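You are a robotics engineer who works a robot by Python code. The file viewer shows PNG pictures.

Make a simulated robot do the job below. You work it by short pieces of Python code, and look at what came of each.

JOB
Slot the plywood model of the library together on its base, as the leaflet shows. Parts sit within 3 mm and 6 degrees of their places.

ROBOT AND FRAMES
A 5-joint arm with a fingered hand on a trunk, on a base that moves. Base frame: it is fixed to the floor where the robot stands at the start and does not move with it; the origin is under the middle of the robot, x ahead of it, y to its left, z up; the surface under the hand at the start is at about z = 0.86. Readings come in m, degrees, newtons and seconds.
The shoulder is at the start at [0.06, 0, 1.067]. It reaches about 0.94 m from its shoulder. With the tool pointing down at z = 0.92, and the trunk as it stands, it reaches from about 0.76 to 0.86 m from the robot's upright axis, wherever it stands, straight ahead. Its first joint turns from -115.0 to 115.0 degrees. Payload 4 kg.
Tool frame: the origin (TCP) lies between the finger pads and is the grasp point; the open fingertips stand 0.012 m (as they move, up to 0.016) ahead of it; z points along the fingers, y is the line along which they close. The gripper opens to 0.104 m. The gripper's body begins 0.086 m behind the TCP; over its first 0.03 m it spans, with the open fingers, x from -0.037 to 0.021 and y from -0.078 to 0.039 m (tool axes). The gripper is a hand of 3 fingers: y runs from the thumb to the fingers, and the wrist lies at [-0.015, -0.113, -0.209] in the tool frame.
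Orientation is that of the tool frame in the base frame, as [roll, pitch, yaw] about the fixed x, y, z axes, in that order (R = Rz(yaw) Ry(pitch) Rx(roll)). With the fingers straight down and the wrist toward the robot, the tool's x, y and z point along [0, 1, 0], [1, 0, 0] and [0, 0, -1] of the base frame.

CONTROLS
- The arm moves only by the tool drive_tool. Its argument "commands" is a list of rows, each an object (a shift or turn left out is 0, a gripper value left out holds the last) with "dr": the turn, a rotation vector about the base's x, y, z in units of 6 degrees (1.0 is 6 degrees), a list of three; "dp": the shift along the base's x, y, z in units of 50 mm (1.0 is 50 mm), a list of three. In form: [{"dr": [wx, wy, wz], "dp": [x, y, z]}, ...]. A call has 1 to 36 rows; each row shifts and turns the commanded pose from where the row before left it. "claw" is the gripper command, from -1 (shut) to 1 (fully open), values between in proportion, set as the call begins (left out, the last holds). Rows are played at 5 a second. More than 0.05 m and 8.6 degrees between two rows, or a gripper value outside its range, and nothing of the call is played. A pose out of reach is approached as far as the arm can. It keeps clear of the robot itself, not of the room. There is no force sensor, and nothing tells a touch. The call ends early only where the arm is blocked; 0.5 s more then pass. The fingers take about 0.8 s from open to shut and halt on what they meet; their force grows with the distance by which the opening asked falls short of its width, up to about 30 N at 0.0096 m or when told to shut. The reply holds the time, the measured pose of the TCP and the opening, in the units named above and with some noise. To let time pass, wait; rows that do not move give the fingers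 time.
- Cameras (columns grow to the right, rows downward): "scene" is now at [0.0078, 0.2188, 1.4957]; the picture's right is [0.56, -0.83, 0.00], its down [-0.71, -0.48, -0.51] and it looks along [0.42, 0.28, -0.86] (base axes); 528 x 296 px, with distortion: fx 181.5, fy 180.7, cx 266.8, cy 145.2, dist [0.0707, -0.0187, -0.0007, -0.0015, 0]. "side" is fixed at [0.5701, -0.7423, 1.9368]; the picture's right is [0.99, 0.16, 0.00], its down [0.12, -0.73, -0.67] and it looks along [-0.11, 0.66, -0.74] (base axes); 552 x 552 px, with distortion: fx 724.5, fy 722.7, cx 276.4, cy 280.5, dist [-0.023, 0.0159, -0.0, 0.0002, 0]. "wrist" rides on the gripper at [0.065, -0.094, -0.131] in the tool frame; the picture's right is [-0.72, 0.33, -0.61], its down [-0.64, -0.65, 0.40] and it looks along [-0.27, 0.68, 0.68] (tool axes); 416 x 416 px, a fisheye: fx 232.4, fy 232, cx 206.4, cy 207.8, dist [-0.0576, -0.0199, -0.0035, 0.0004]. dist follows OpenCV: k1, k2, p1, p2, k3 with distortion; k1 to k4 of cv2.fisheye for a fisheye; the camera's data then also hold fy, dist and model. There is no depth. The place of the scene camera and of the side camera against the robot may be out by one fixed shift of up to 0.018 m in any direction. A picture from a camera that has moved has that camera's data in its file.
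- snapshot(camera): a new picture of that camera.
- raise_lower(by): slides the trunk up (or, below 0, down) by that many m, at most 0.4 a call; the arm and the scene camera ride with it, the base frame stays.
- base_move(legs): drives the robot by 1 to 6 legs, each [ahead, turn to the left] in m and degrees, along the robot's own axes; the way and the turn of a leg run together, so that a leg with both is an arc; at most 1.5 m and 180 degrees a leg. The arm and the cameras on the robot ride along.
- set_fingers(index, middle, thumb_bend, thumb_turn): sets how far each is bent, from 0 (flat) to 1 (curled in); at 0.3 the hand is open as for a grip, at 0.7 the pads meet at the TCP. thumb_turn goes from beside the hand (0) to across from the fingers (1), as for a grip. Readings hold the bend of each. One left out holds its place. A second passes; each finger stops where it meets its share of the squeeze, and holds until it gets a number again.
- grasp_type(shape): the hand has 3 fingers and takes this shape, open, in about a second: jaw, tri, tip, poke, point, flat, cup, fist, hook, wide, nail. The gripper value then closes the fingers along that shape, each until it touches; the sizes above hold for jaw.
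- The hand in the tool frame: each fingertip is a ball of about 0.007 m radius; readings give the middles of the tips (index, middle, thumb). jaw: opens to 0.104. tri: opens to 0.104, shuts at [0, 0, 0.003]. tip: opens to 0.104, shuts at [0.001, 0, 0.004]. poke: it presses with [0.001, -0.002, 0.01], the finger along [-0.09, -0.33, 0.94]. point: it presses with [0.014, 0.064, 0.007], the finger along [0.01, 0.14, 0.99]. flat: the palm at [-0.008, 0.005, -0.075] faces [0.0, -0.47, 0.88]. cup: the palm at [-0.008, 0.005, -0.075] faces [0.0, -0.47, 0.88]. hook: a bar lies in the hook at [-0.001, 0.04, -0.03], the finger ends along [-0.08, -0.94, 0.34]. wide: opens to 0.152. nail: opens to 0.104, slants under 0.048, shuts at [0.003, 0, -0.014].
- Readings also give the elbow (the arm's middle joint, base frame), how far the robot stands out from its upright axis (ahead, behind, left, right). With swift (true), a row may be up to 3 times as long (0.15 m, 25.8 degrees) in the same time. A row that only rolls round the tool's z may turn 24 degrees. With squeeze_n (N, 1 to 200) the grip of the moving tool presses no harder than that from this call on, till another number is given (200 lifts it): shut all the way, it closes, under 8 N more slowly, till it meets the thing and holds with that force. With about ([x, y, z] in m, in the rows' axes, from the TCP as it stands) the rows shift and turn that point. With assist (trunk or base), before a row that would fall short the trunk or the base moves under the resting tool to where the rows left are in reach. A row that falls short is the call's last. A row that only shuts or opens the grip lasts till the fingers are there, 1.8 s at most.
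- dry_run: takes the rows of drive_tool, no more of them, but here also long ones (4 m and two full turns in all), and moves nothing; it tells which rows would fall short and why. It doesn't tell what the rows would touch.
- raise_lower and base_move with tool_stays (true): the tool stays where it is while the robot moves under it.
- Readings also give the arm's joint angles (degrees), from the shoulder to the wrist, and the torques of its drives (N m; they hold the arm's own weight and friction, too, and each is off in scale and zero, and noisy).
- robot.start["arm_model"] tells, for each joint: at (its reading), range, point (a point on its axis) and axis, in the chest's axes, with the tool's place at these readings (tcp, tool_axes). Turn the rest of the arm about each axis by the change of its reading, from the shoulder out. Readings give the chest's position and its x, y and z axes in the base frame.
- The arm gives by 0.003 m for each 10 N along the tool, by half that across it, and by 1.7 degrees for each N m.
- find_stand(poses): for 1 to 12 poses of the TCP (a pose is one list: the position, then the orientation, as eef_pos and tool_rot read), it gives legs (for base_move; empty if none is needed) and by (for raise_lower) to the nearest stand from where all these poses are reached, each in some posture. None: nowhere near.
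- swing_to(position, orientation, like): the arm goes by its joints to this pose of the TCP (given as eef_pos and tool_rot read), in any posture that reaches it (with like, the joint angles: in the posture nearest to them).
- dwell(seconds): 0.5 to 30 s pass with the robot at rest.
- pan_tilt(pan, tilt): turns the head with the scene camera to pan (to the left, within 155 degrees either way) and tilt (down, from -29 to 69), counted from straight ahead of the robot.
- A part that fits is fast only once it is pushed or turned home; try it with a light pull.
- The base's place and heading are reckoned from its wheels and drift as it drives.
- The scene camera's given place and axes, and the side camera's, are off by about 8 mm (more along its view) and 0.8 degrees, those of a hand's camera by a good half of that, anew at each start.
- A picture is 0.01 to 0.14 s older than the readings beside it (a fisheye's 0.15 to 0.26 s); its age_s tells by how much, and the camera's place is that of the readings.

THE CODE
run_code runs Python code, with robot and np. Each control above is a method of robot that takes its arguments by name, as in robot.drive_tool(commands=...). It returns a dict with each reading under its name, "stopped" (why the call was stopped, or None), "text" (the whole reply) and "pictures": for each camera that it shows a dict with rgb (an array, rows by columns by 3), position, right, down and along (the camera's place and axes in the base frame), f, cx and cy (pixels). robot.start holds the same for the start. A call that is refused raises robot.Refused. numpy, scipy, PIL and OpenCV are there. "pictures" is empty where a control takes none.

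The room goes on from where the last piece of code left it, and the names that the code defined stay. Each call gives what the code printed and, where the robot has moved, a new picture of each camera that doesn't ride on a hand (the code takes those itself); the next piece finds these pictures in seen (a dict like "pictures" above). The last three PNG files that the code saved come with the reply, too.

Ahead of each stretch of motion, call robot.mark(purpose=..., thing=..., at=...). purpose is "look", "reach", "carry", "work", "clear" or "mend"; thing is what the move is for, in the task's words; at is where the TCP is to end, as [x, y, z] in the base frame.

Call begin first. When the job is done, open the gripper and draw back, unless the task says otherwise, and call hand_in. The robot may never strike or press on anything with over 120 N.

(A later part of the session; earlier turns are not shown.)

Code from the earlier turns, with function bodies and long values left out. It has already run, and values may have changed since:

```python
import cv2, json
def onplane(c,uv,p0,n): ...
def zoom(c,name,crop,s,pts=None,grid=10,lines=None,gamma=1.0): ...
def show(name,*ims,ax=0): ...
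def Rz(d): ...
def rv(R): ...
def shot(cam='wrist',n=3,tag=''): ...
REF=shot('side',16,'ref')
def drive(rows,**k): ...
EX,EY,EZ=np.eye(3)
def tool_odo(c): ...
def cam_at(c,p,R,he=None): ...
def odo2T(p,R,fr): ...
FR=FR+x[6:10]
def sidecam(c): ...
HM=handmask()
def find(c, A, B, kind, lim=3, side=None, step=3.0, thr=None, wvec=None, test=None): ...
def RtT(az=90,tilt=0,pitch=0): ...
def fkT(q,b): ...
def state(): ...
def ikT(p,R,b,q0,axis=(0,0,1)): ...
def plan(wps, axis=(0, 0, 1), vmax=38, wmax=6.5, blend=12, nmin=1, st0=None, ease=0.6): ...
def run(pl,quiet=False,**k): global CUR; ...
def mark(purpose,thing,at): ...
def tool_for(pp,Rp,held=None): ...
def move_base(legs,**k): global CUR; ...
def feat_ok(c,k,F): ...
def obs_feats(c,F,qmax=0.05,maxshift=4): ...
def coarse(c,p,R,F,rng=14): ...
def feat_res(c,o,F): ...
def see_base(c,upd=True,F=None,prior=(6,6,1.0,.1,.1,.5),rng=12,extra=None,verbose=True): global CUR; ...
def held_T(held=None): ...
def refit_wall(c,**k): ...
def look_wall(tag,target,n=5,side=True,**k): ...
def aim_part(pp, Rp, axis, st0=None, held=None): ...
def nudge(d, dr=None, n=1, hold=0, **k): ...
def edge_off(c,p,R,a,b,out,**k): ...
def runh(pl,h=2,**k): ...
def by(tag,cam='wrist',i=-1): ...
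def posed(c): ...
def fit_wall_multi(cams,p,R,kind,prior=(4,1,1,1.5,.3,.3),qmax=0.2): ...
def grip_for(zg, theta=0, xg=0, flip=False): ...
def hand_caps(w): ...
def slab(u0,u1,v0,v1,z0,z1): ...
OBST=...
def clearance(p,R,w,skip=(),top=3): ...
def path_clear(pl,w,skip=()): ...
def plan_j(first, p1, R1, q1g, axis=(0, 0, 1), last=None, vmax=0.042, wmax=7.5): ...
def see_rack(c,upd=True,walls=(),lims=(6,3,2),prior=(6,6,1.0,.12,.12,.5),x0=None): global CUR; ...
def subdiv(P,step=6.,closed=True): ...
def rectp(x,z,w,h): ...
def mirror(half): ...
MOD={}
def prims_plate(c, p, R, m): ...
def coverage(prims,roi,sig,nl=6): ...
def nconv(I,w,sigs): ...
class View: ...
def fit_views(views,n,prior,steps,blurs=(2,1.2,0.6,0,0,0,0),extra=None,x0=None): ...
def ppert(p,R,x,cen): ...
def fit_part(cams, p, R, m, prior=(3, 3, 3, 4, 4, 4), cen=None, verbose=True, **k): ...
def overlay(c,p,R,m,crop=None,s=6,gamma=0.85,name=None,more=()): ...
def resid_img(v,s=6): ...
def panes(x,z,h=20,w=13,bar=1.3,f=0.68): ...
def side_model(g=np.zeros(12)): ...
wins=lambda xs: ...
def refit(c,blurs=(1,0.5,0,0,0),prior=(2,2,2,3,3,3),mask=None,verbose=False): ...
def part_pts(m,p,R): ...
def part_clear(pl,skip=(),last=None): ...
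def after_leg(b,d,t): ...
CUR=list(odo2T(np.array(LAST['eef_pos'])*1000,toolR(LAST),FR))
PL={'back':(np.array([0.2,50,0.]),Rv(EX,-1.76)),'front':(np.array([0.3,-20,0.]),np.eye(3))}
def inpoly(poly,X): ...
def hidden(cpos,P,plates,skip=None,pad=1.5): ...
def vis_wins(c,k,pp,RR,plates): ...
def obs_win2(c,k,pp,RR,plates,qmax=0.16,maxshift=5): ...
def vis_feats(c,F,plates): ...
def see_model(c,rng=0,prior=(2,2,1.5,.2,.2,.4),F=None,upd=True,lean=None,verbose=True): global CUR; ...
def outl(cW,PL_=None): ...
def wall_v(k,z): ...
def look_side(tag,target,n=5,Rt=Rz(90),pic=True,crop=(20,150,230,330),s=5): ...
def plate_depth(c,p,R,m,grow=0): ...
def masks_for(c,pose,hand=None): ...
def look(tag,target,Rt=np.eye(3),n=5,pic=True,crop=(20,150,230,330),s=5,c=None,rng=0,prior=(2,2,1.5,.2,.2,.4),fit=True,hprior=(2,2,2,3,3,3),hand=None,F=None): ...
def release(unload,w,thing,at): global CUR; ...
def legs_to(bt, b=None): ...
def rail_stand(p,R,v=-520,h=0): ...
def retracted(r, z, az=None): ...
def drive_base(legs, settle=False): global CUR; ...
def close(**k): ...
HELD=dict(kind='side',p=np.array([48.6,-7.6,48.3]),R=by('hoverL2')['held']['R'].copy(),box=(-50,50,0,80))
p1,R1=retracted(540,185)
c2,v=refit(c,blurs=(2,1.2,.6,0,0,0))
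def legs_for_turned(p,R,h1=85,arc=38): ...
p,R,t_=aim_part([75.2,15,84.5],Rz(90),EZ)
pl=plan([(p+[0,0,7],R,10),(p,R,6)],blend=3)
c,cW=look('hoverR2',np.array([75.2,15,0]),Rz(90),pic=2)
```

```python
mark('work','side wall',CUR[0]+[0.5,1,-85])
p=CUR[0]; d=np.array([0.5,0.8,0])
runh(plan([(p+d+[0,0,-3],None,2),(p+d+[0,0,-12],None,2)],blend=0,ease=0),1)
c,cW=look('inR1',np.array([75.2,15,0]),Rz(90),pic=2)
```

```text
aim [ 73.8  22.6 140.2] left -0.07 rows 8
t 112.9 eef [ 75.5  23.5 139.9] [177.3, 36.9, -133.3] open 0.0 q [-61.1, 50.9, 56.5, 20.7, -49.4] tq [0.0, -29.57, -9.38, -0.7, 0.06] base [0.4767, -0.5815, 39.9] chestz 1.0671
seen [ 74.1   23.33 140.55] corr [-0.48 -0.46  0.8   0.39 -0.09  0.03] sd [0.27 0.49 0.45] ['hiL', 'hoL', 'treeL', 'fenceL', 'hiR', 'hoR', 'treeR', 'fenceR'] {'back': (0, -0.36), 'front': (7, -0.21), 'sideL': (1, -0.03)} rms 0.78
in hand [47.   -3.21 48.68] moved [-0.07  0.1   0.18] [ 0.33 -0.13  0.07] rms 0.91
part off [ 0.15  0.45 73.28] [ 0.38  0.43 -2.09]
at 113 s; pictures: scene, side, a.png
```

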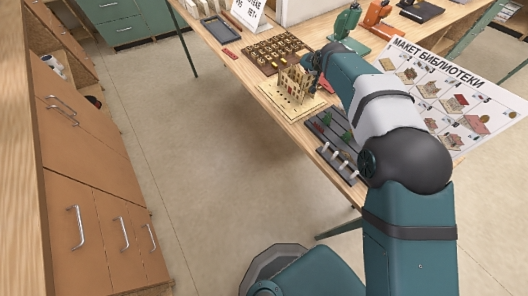

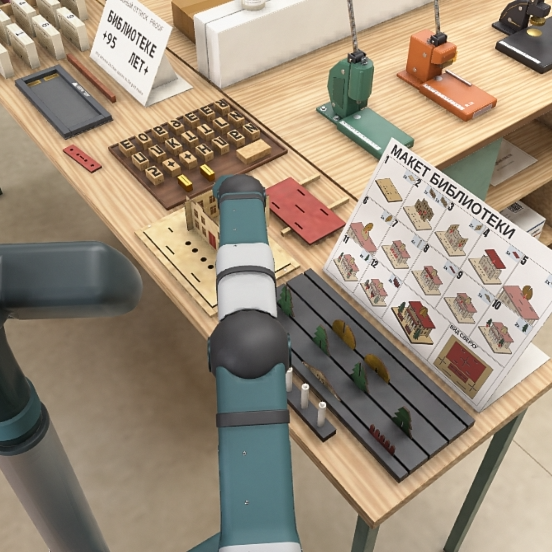

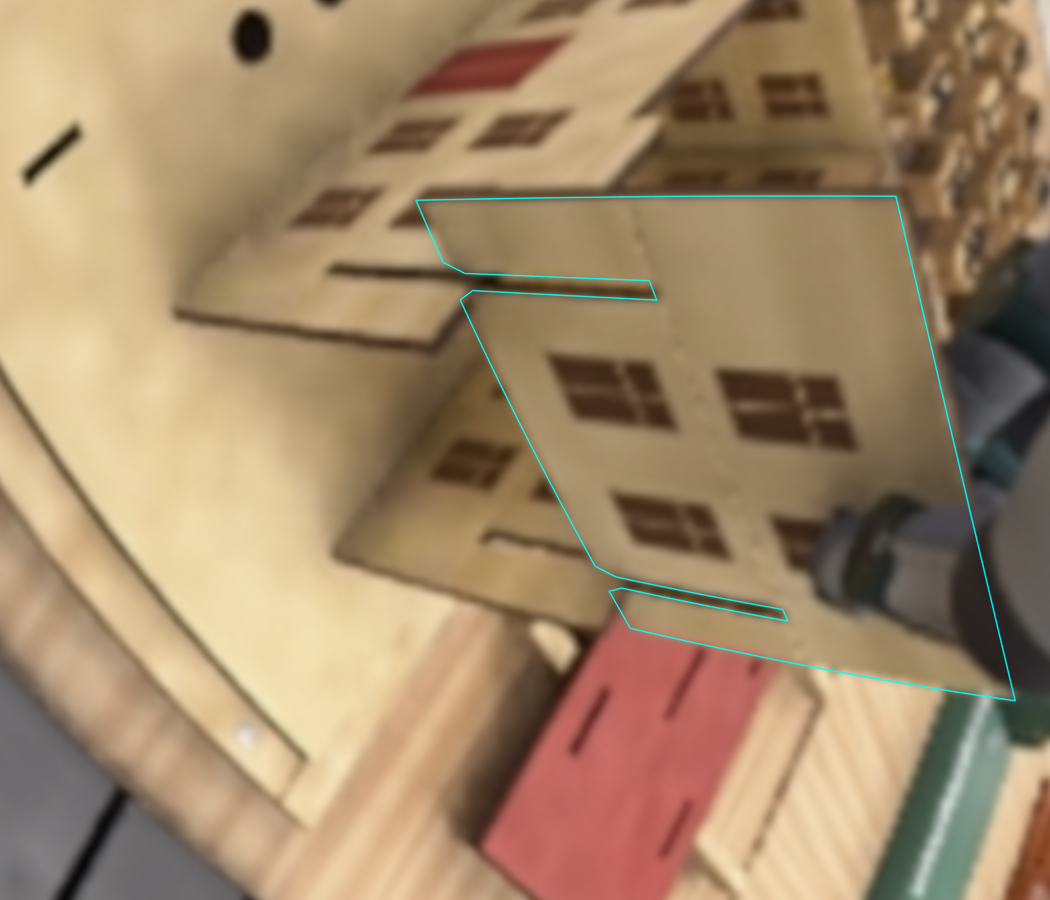

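```python
p=CUR[0]; pT,_=held_T(); d=np.array([75.0,15,0])-pT*[1,1,0]; print(d)
runh(plan([(p+d+[0,0,-pT[2]+43],None,8),(p+d+[0,0,-pT[2]+32],None,2)],blend=0,ease=0),1)
c,cW=look('inR2',np.array([75.2,15,0]),Rz(90),pic=2)
```

```text
[-0.34776882 -0.45287485  0.        ]
aim [73.8 22.9 99.3] left 0.04 rows 11
t 115.2 eef [ 72.   22.6 104.3] [176.9, 37.1, -133.6] open 0.0 q [-61.1, 53.0, 58.9, 15.7, -49.4] tq [-2.73, -20.51, -3.24, 0.71, 0.36] base [0.4767, -0.5815, 39.9] chestz 1.0676
seen [ 74.03  23.53 105.  ] corr [ 1.06  0.95  0.91  0.42 -0.21  0.  ] sd [0.23 0.3  0.38] ['hiL', 'hoL', 'treeL', 'fenceL', 'hiR', 'hoR', 'treeR', 'fenceR'] {'back': (0, -0.36), 'front': (6, -0.4), 'sideL': (1, 0.09)} rms 0.67
in hand [47.74 -2.98 47.42] moved [-1.36  0.09  0.57] [-0.3   2.18  0.48] rms 0.95
part off [-0.36 -0.46 38.25] [-1.59  0.43 -1.59]
at 115 s; pictures: scene, side, a.png
```

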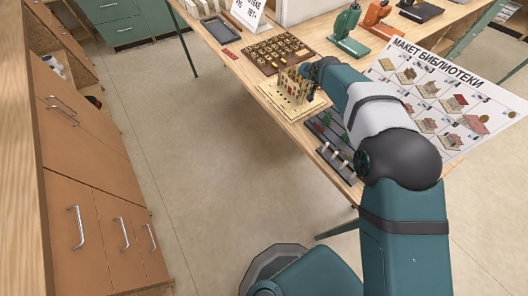

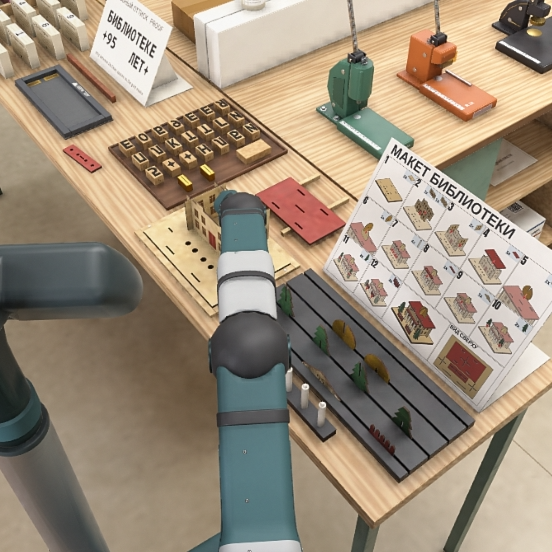

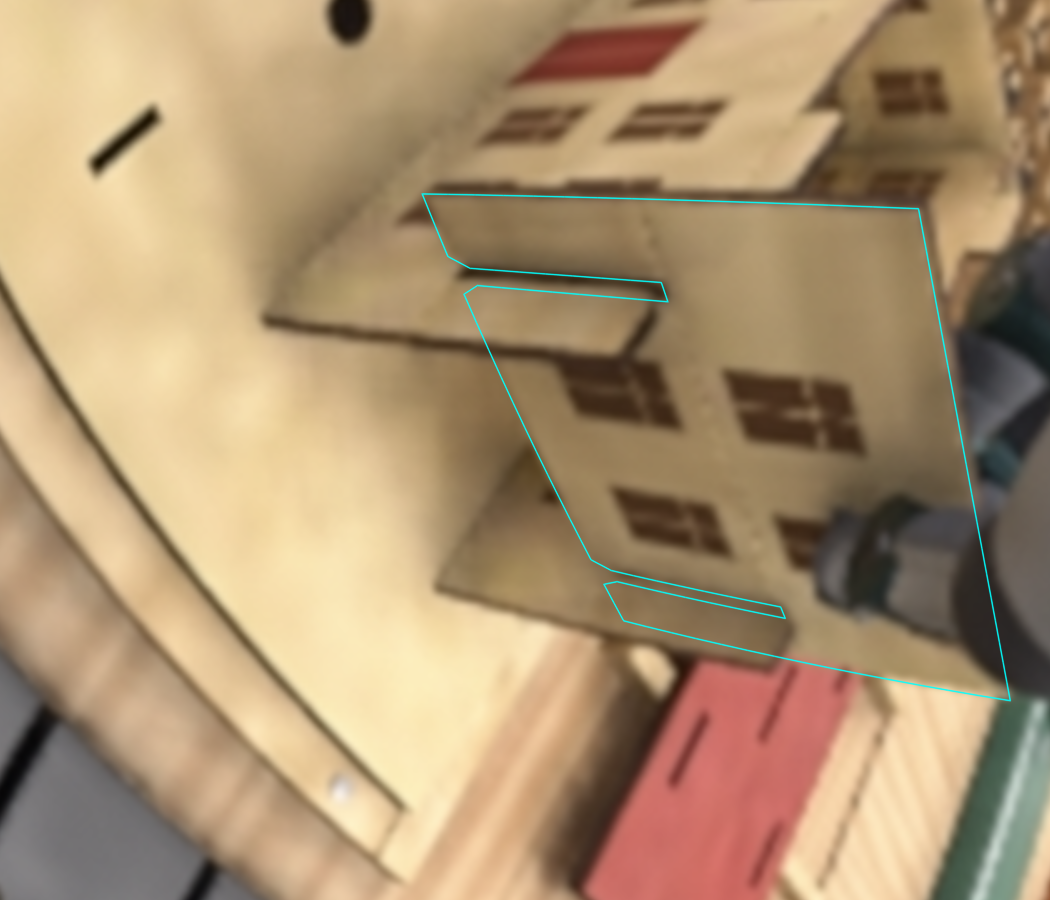

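```python
def with_unload(pl,dz):
    pl=dict(pl); pl['rows']=[dict(dp=[0,0,dz/50])]+list(pl['rows']); return pl
mark('mend','side wall',CUR[0]+[0,0,4])
p,R,t_=aim_part([75.2,15,42.5],Rz(90),EZ); print(t_,rv(R@CUR[1].T),p-CUR[0])
runh(with_unload(plan([(CUR[0]+[0,0,2.5],None,3),(p,R,3)],blend=0,nmin=3),5.7))
c,cW=look('inR3',np.array([75.2,15,0]),Rz(90),pic=2)
```

```text
-0.21046280189491806 [ 1.59363306 -0.43531304  1.37946372] [-0.33780703 -1.42737007  4.46411722]
aim [ 73.7  22.1 109.5] left -0.00 rows 6
t 116.5 eef [ 74.4  24.  108.6] [177.7, 38.5, -131.8] open 0.0 q [-61.2, 52.2, 59.9, 15.2, -51.4] tq [0.23, -29.79, -9.31, -0.8, 0.07] base [0.4767, -0.5815, 39.9] chestz 1.0669
seen [ 73.57  23.14 107.61] corr [-1.03 -0.33 -1.09  0.38 -0.09  0.03] sd [0.21 0.29 0.33] ['hiL', 'hoL', 'treeL', 'fenceL', 'hiR', 'hoR', 'treeR', 'fenceR'] {'back': (0, -0.36), 'front': (6, -0.76), 'sideL': (1, 0.35)} rms 0.55
in hand [48.   -3.39 47.64] moved [-0.03 -0.41 -0.34] [-0.23 -0.42 -0.3 ] rms 1.07
part off [ 0.38  0.77 40.33] [ 0.23 -0.32 -0.56]
at 117 s; pictures: scene, side, a.png
```

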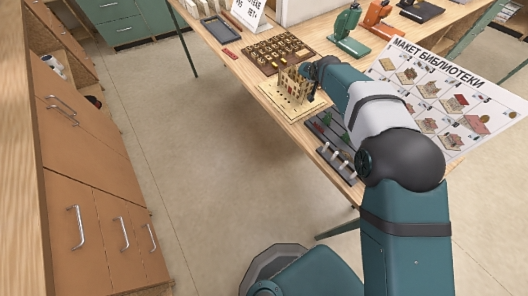

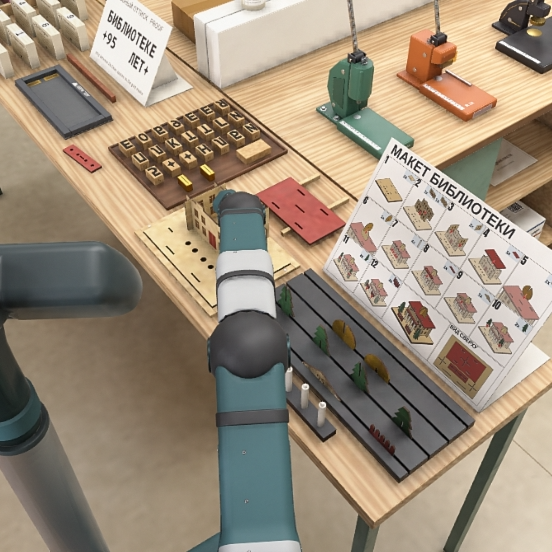

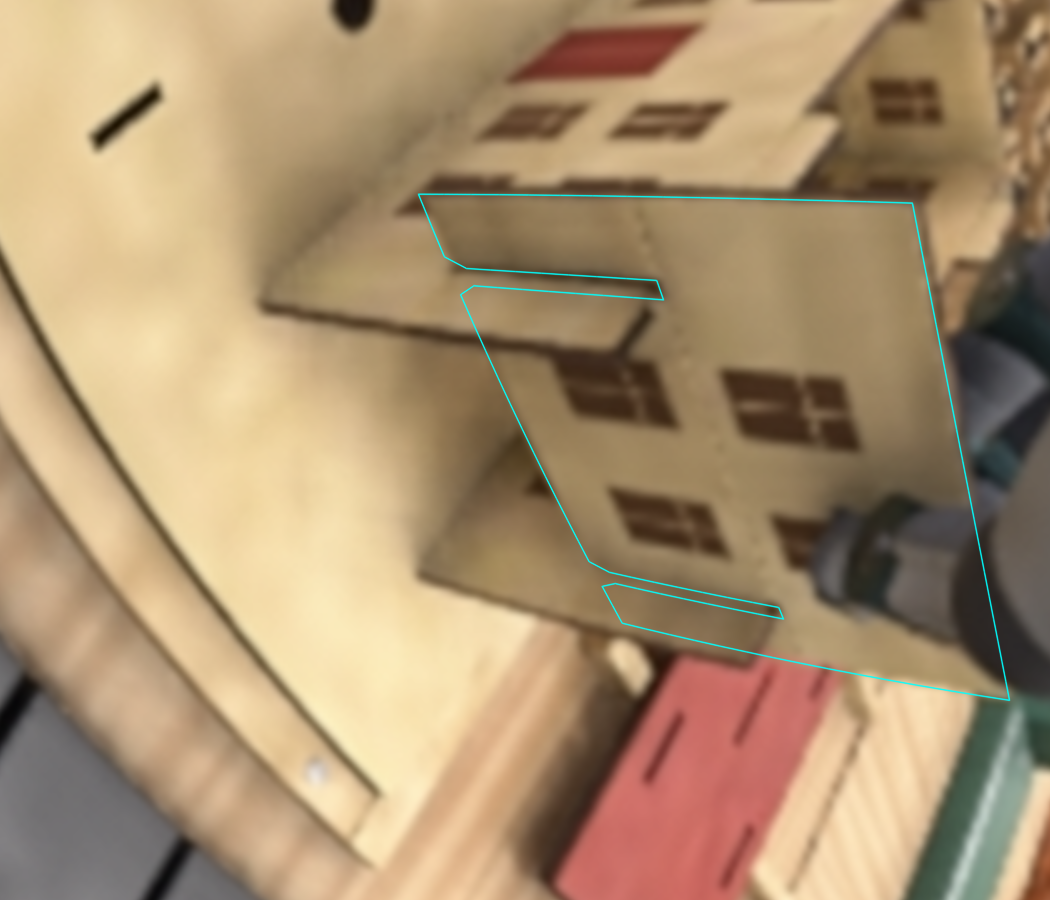

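```python
mark('work','side wall',CUR[0]+[0,0,-40])
p=CUR[0]; d=np.array([-0.2,-0.5,0])
runh(plan([(p+d+[0,0,-1],None,1.5),(p+d+[0,0,-7],None,1.5)],blend=0,ease=0),1)
c,cW=look('inR4',np.array([75.2,15,0]),Rz(90),pic=False)
```

```text
aim [ 73.4  22.6 100.6] left 0.04 rows 6
t 117.8 eef [ 74.1  21.8 104.6] [177.5, 38.5, -131.9] open 0.0 q [-61.3, 52.4, 60.2, 14.5, -51.4] tq [-2.33, -24.86, -6.08, -0.01, 0.2] base [0.4767, -0.5815, 39.9] chestz 1.067
seen [ 73.5   22.41 104.34] corr [-0.56  0.93 -0.01  0.3  -0.13 -0.04] sd [0.25 0.29 0.34] ['hiL', 'hoL', 'treeL', 'fenceL', 'hiR', 'hoR', 'treeR', 'fenceR'] {'back': (0, -0.36), 'front': (6, 0.29), 'sideL': (1, 0.16)} rms 0.63
in hand [48.45 -3.68 46.72] moved [-0.89 -0.38  0.43] [-0.28  1.1   0.73] rms 0.98
part off [ 0.59 -0.88 37.48] [-0.9  -0.52  0.21]
at 118 s; pictures: scene, side
```

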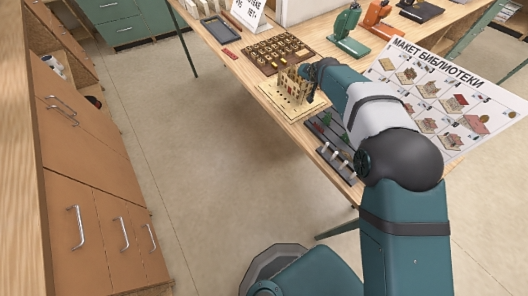

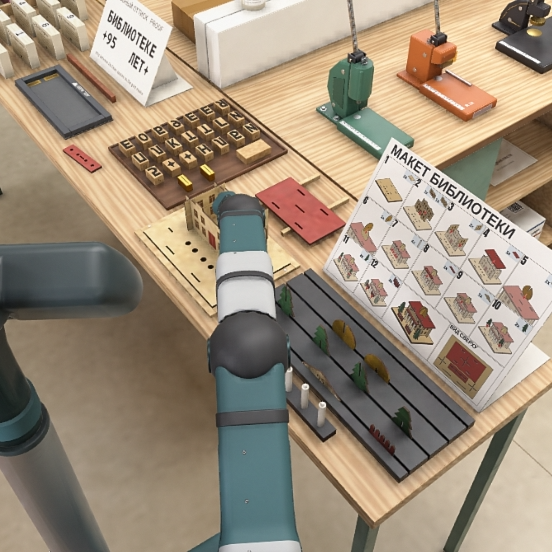

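```python
p,R,t_=aim_part([75.4,15.3,38.0],Rz(90),EZ); print(t_,rv(R@CUR[1].T),p-CUR[0])
runh(with_unload(plan([(p,R,2)],nmin=2),3.7),1)
c,cW=look('inR5',np.array([75.2,15,0]),Rz(90),pic=False)
```

```text
0.5546106282294233 [0.8934608  0.52067145 0.34896764] [0.1689326  0.12333411 0.65513343]
aim [ 73.7  22.5 105. ] left 0.00 rows 4
t 118.7 eef [ 71.1  22.2 104.7] [177.6, 39.2, -131.2] open 0.0 q [-61.4, 51.9, 61.0, 13.8, -52.0] tq [0.06, -29.32, -9.41, -0.77, 0.08] base [0.4767, -0.5815, 39.9] chestz 1.0668
seen [ 73.38  21.34 105.24] corr [ 1.31  0.03  0.24  0.21 -0.04 -0.02] sd [0.24 0.27 0.33] ['hiL', 'hoL', 'treeL', 'fenceL', 'hiR', 'hoR', 'treeR', 'fenceR'] {'back': (0, -0.36), 'front': (6, -0.26), 'sideL': (1, 0.11)} rms 0.55
in hand [47.28 -3.69 48.49] moved [ 2.02  0.17 -0.62] [ 0.15 -1.98 -0.55] rms 1.01
part off [ 0.24  0.73 37.68] [ 1.64 -0.26  0.18]
at 119 s; pictures: scene, side
```

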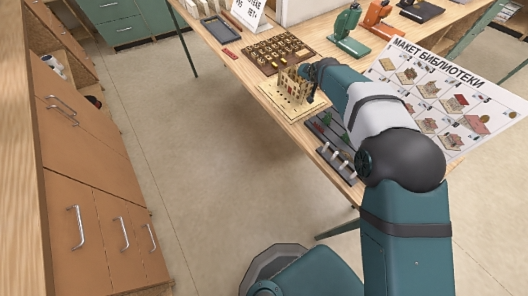

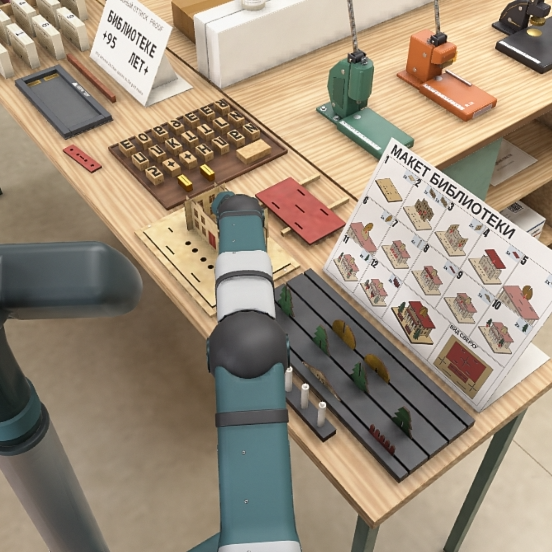

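```python
p=CUR[0]; d=np.array([0.1,1.3,0])
runh(plan([(p+d+[0,0,-1.5],None,1.5),(p+d+[0,0,-8],None,1.5)],blend=0,ease=0),1)
c,cW=look('inR6',np.array([75.2,15,0]),Rz(90),pic=2)
```

```text
aim [73.5 22.6 97.2] left -0.08 rows 7
t 120.4 eef [73.6 24.2 98.6] [177.1, 39.4, -131.8] open 0.0 q [-61.2, 52.4, 61.5, 12.3, -52.0] tq [0.5, -28.74, -8.73, -0.87, 0.05] base [0.4767, -0.5815, 39.9] chestz 1.0669
seen [73.67 23.27 99.2 ] corr [-0.72 -0.33  0.48  0.2  -0.05  0.11] sd [0.26 0.28 0.34] ['hiL', 'hoL', 'treeL', 'fenceL', 'hiR', 'hoR', 'treeR', 'fenceR'] {'back': (0, -0.36), 'front': (6, -0.46), 'sideL': (0, 0.11)} rms 0.59
in hand [48.37 -3.15 47.7 ] moved [-1.39  0.42 -0.01] [-0.19  1.73 -0.16] rms 1.01
part off [-0.37  1.5  31.54] [ 0.1  -0.06 -0.1 ]
at 120 s; pictures: scene, side, a.png
```

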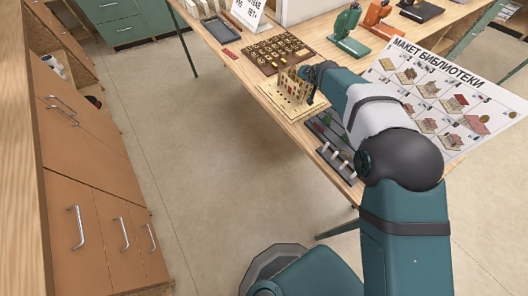

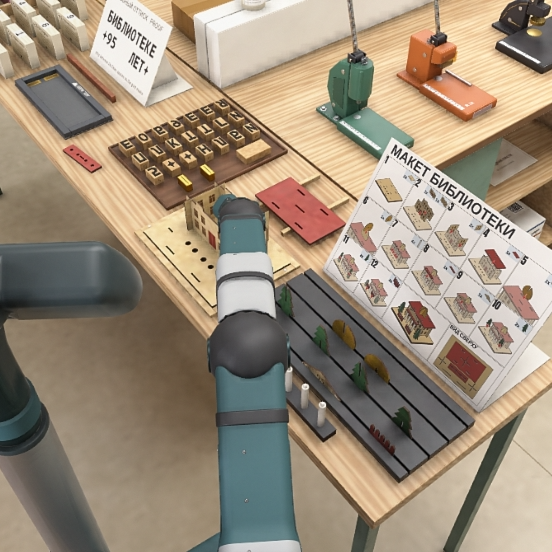

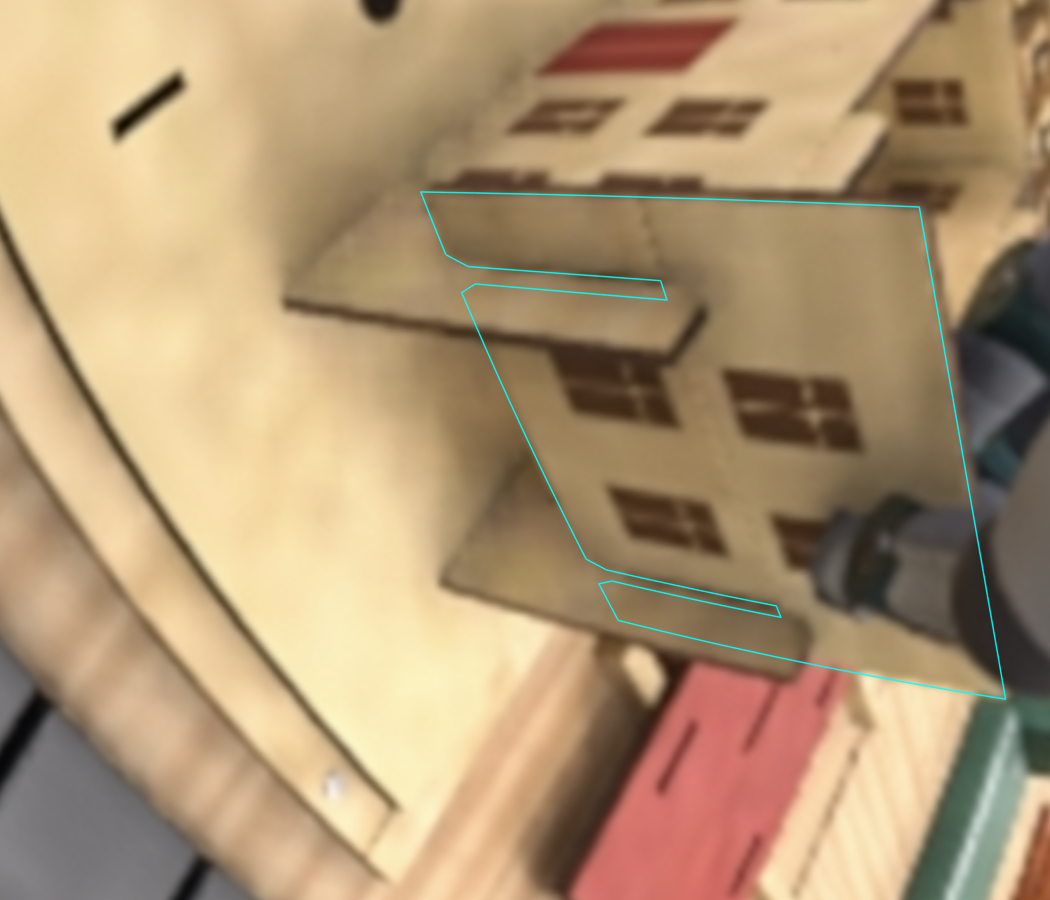

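```python
p=CUR[0]; pT,_=held_T(); print(clearance(p+[0,0,-pT[2]],CUR[1],0))
runh(plan([(p+[0,-0.2,-pT[2]+4],None,5),(p+[0,-0.2,-pT[2]-1.5],None,2)],blend=0,ease=0),1)
c,cW=look('inR7',np.array([75.2,15,0]),Rz(90),pic=2)
```

```text
[(-0.7, 'ftab1', 5), (4.6, 'front', 5), (6.2, 'back', 6)]
aim [73.7 23.1 66.2] left 0.01 rows 10
t 122.5 eef [74.5 23.1 68.1] [176.9, 39.5, -131.8] open 0.0 q [-61.3, 54.7, 62.7, 8.8, -52.1] tq [1.69, -24.58, -7.07, -0.29, 0.07] base [0.4767, -0.5815, 39.9] chestz 1.0669
seen [73.79 22.72 67.71] corr [-0.8   0.27 -0.98  0.22 -0.17 -0.12] sd [0.29 0.19 0.29] ['hiL', 'hoL', 'treeL', 'fenceL', 'hiR', 'hoR', 'treeR', 'fenceR'] {'back': (0, -0.36), 'front': (6, -0.25), 'sideL': (0, 0.11)} rms 0.65
in hand [48.49 -3.   47.51] moved [-0.22  0.12  0.07] [ 0.03  0.26 -0.39] rms 0.91
part off [-0.43  0.94  0.1 ] [ 0.02  0.01 -0.52]
at 123 s; pictures: scene, side, a.png
```

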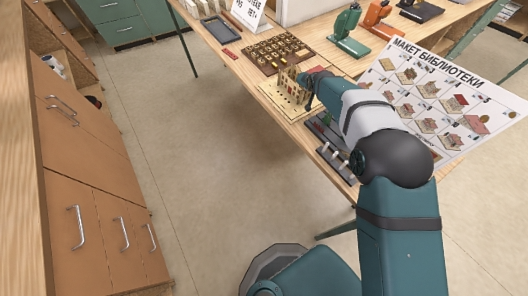

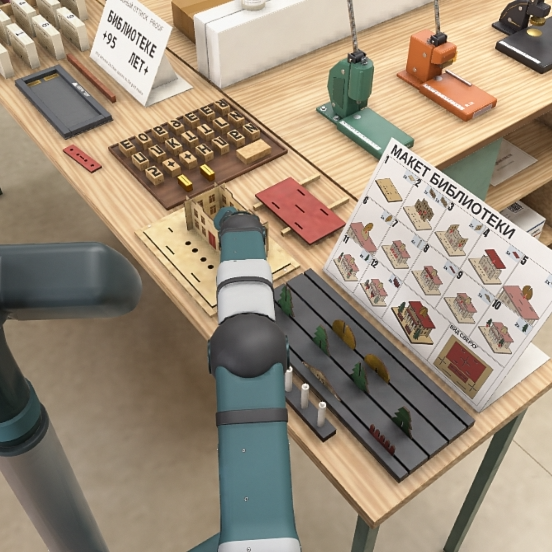

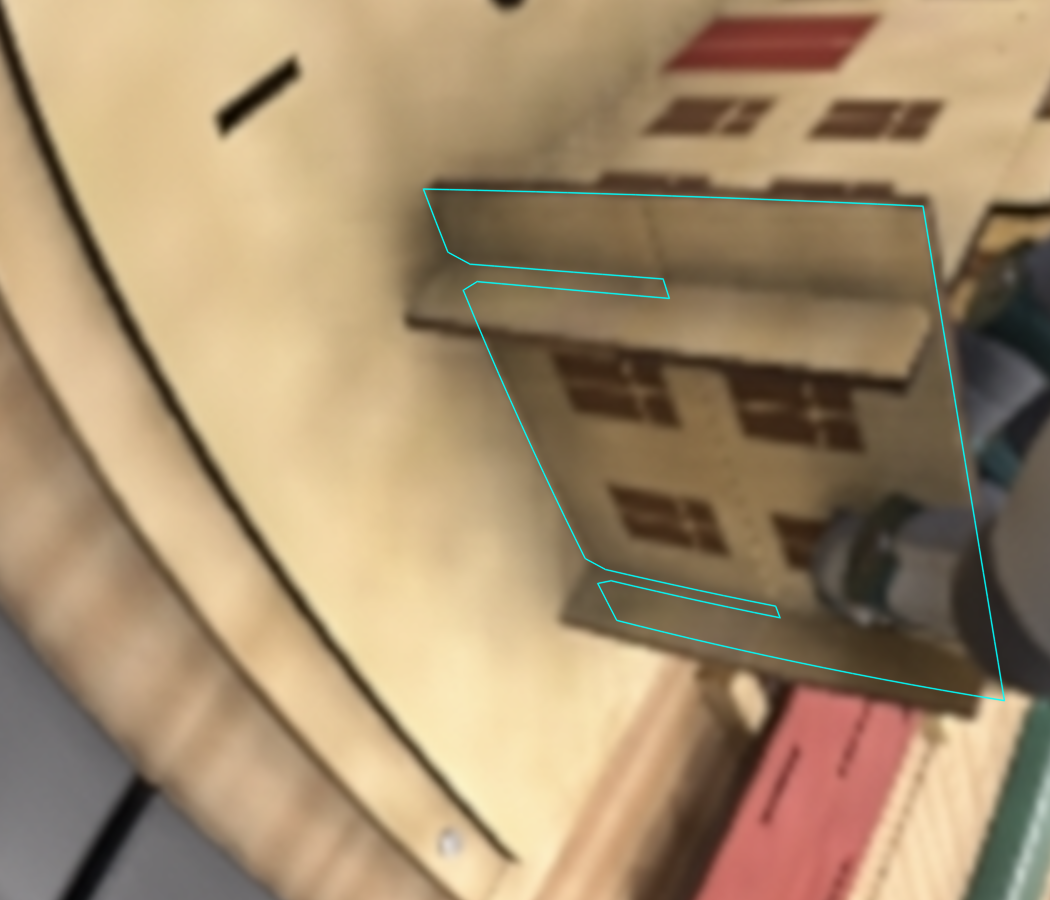

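```python
PL['sideR']=(np.array([75.1,15,0.]),Rz(90)); OBST['sideR']=slab(73,77,-35,65,0,80); LEAN={'back':.5,'front':.5,'sideL':.3,'sideR':.3}
p=CUR[0].copy(); release(1.8,16,'side wall',p+[0,0,70])
def park_pose(r=540,z=150,j1=90,pitch=0):
    # tool down, arm at j1 to the left of the base's heading
    q,b=state(); az=b[2]+j1; sh=np.array([b[0]+60*np.cos(np.radians(b[2])),b[1]+60*np.sin(np.radians(b[2])),0])
    return sh+Rz(az)@[r,15.1,z],RtT(az,0,pitch)
p1,R1=park_pose()
pl=plan([(p+[0,0,30],None,20),(p+[0,0,62],None),(p1,R1)],blend=20,vmax=42); print(len(pl['rows']),pl['q'],path_clear(pl,16,('sideR',)))
run(pl)
cs=shot('side',4,'afterR'); zoom(cs,'a.png',(170,160,290,290),7)
legs=legs_to([-55,-520,0]); print(legs)
mark('reach','roof',[21,189,12])
drive_base(legs)
```

```text
17 [-8.99972198e+01  1.22831579e+01  1.10653458e+02  2.00748790e+01
  4.37221427e-03] [(3.7, 'ftab1', 5), (8.8, 'btab1', 6)]
aim [ 187.3 -407.2  150. ] left -0.01 rows 17
t 128.0 eef [ 185.4 -407.2  149.3] [-179.8, -0.2, -140.3] open 0.017 q [-90.1, 12.7, 110.4, 20.1, 0.4] tq [-0.69, -16.15, -8.48, -0.54, 0.14] base [0.4767, -0.5815, 39.9] chestz 1.0657
[[np.float64(-0.02978210022124171), np.float64(-84.66030468163424)], [np.float64(-0.7575032207970688), 0]]
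by legs [-10.7  21.8 150. ] by wheels [ -1.3  33.3 146.9] heading diff -1.45
at 136 s; pictures: scene, side, a.png
```

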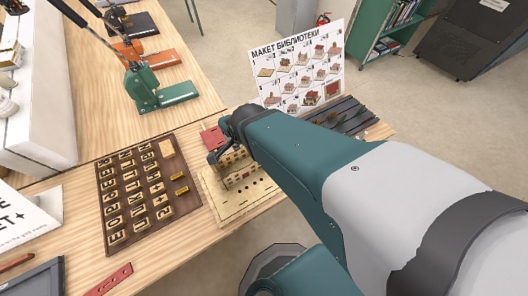

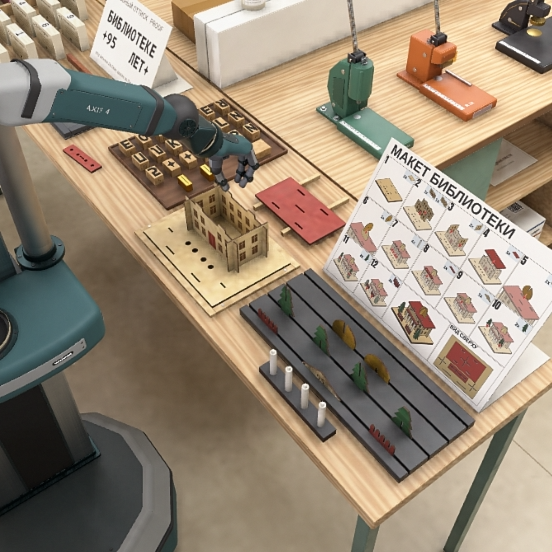

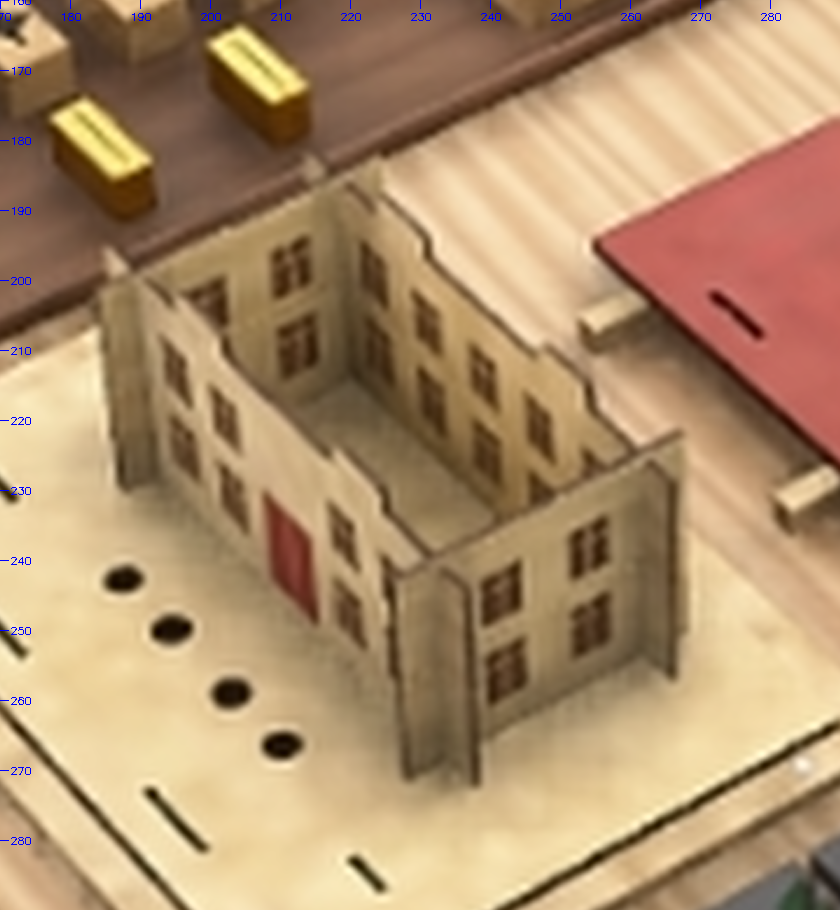

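```python
c=shot('wrist',6,'overwalls'); c['mask']=HM; LEAN={'back':1,'front':1,'sideL':.5,'sideR':.5}
cW=see_model(c,rng=18,prior=(14,14,1.5,.2,.2,1.5)); print(state()[1])
zoom(c,'a.png',(20,150,290,400),4.4,grid=20)
zoom(c,'b.png',(20,150,290,400),4.4,grid=20,lines=outl(cW))
```

```text
seen [3.0000e-02 3.5340e+01 1.4921e+02] corr [ 6.1   6.79  1.82  0.05  0.16 -0.29] sd [0.34 0.47 0.43] ['hiL', 'hoL', 'treeL', 'fenceL', 'hiR', 'hoR', 'treeR', 'fenceR'] {'back': (5, 0.32), 'front': (0, -0.25), 'sideL': (0, 0.11), 'sideR': (1, -0.56)} rms 0.56
[ -48.93338163 -505.44447742   -0.62622905  198.29277829]
at 136 s; pictures: a.png, b.png
```

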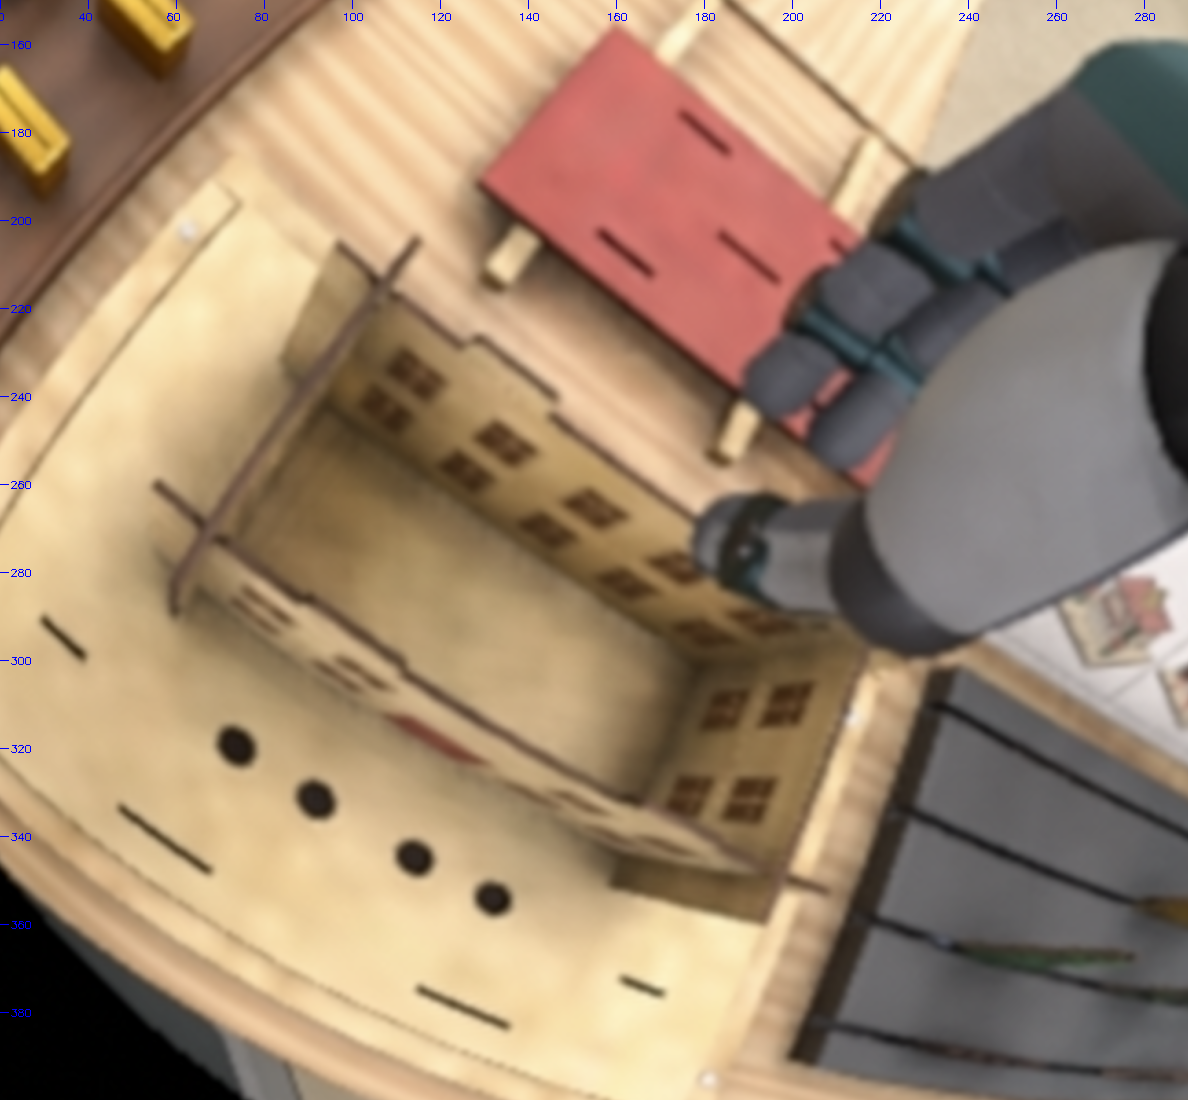

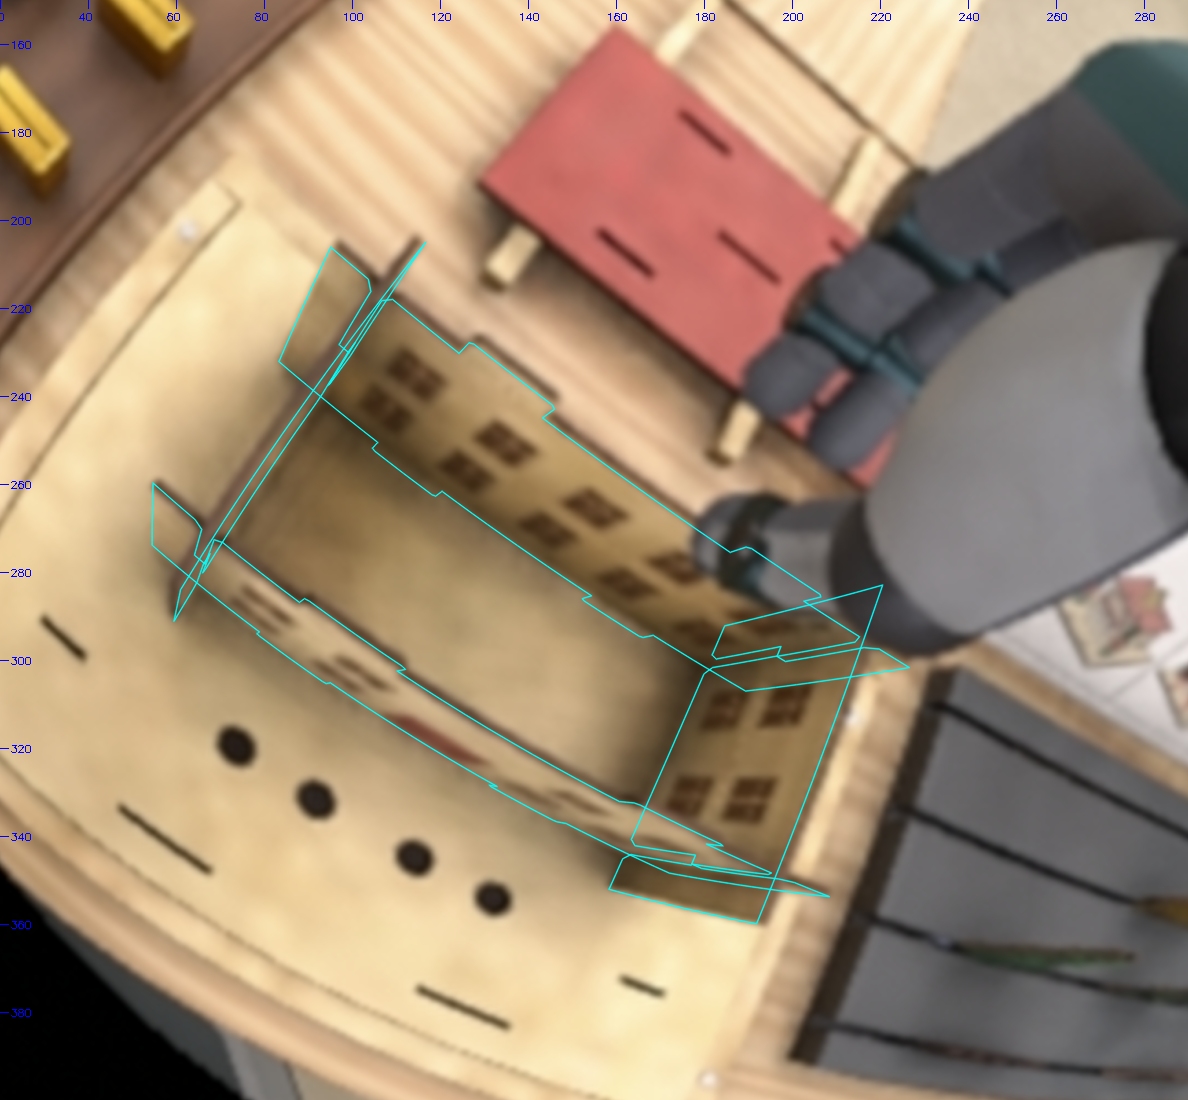

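```python
def ridge_off(c,A,B,side,lim=2.5):
    A=np.array(A,float);B=np.array(B,float); P,m,N,s_=find(c,A,B,'ridge',lim,step=1.5,thr=4)
    if len(P)<3: return None
    Q=onplane(c,m,A,EZ); d=(Q-P)@side; return round(float(np.median(d)),2),len(d)
cW['mask']=HM
for nm,v in(('front',-20),('back',50)):
    print(nm,[ridge_off(cW,(a,v,z),(b,v,z),EY) for a,b,z in((-88,-80,80),(-70,-56,80),(-49,-31,88),(-24,24,80),(31,49,88),(56,70,80),(80,88,80))])
print([ridge_off(cW,(u,-14,80),(u,44,80),EX) for u in(-75,75)])
# the roof as a plate: x along it, y down through it, z towards its back edge
RFLAT=np.array([[1,0,0],[0,0,-1],[0,1,0.]]).T
MOD['roof']=dict(poly=rectp(0,0,190,100),marks=[rectp(x,z,24.4,3.4) for x in(-40,40) for z in(-35,35)]+[rectp(0,0,30.4,3.4)],t=3)
cS=sidecam(REF)
(pr_,Rr),vs=fit_part([cW,cS],np.array([21.5,189,7.]),RFLAT,MOD['roof'],prior=(4,4,4,.3,2,.3),blurs=(2,1.5,1,.5,0,0,0)); print(pr_,rv(Rr@RFLAT.T))
show('a.png',overlay(cW,pr_,Rr,MOD['roof'],s=5),overlay(cS,pr_,Rr,MOD['roof'],s=6),ax=1)
```

```text
front [(-0.72, 5), (-0.61, 10), (-0.45, 14), (-0.5, 33), (0.4, 11), (0.12, 5), (-0.3, 4)]
back [(-0.25, 5), (-0.24, 9), (0.23, 12), (-0.09, 25), None, None, None]
[(-0.26, 33), (-0.35, 25)]
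fit [-0.25  1.28  1.85  0.38 -0.13  0.64] sd [0.08 0.08 0.07 0.07 0.06 0.07] last 0.05 rms [1.11, 1.58]
[ 21.25126532 190.84747691   5.71721736] [0.37544865 0.63880059 0.12521637]
at 136 s; pictures: a.png
```

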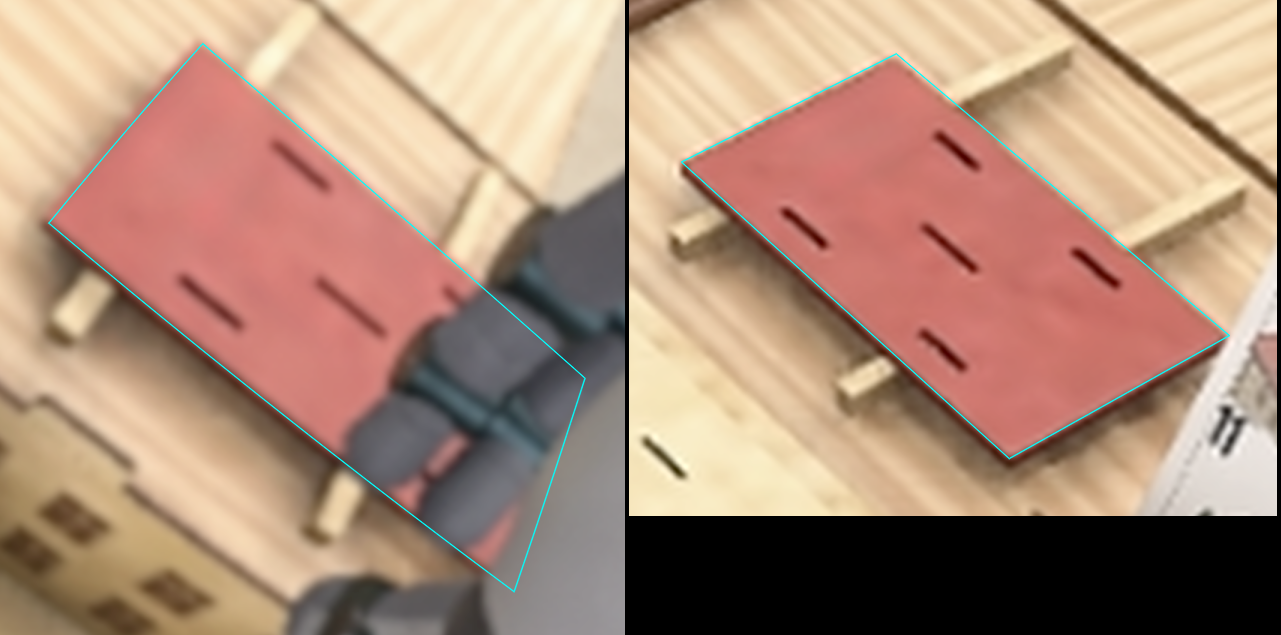

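```python
def mask_open():
    m=np.zeros((416,416),np.uint8)
    cv2.fillPoly(m,[np.array([(416,190),(395,205),(340,178),(285,156),(266,158),(258,170),(236,174),(216,186),(204,196),(205,210),(216,222),(232,226),(214,256),(200,280),(172,292),(156,316),(155,334),(175,338),(203,330),(206,314),(232,310),(296,272),(300,292),(318,318),(340,334),(344,366),(370,386),(416,386)],np.int32)],1)
    Y,X=np.mgrid[:416,:416]; m[np.hypot(X-206.4,Y-207.8)>226]=1
    return m>0
HMO=mask_open()
pl=plan([([12,130,130],RtT()),([20,190.5,42],RtT())],blend=40); print(pl['left'],path_clear(pl,104)); runh(pl,claw=1)
c=shot('wrist',6,'overroof'); c['mask']=HMO; cs=shot('side',4,'overroof')
cW=cam_at(c,*odo2T(*tool_odo(c),FR)); cW['mask']=HMO
def roof_model(g=np.zeros(6)):
    L,Wd,t,sl,sw,cl=np.array([190,100,4,24.4,3.4,30.4])+g
    return dict(poly=rectp(0,0,L,Wd),marks=[rectp(x,z,sl,sw) for x in(-40,40) for z in(-35,35)]+[rectp(0,0,cl,sw)],t=t)
p0_,R0_=pr_.copy(),RFLAT
v=View(cW,lambda c,x:prims_plate(c,*ppert(p0_,R0_,x,np.zeros(3)),roof_model(x[6:])),HMO)
x,sd,dx=fit_views([v],12,[4,4,4,.3,2,.3]+[1]*6,[.2,.2,.3,.4,.4,.4]+[.25]*6,blurs=(2,1,.5,0,0,0,0)); print(np.round(x[:6],2),np.round(np.array([190,100,4,24.4,3.4,30.4])+x[6:],2),np.round(sd,2),v.rms)
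pr2,Rr2=ppert(p0_,R0_,x,np.zeros(3)); print(pr2,odo2T(*tool_odo(c),FR)[0])
show('a.png',overlay(cW,pr2,Rr2,roof_model(x[6:]),s=4.5,crop=(60,150,300,380)))
```

```text
-1.983751205925132 [(29.5, 'btab1', 0), (34.6, 'btab1', 0)]
aim [ 20.  190.5  42. ] left -1.98 rows 9
t 137.8 eef [ 20.5 189.   41.4] [-180.0, 0.2, 132.5] open 0.0955 q [-88.5, 44.6, 78.4, 20.0, -0.3] tq [-0.5, -26.5, -8.4, -0.54, 0.09] base [-0.0847, -0.04, -46.5] chestz 1.0668
[ 0.24  0.48 -1.97  0.    0.04  0.06] [191.26 100.21   3.98  24.82   3.45  29.87] [0.05 0.11 0.05 0.08 0.03 0.07 0.14 0.07 0.09 0.12 0.04 0.19] 0.7835118
[ 21.48814545 188.87821773   5.23570249] [ 20.90411155 189.30451627  41.98861101]
at 142 s; pictures: scene, side, a.png
```

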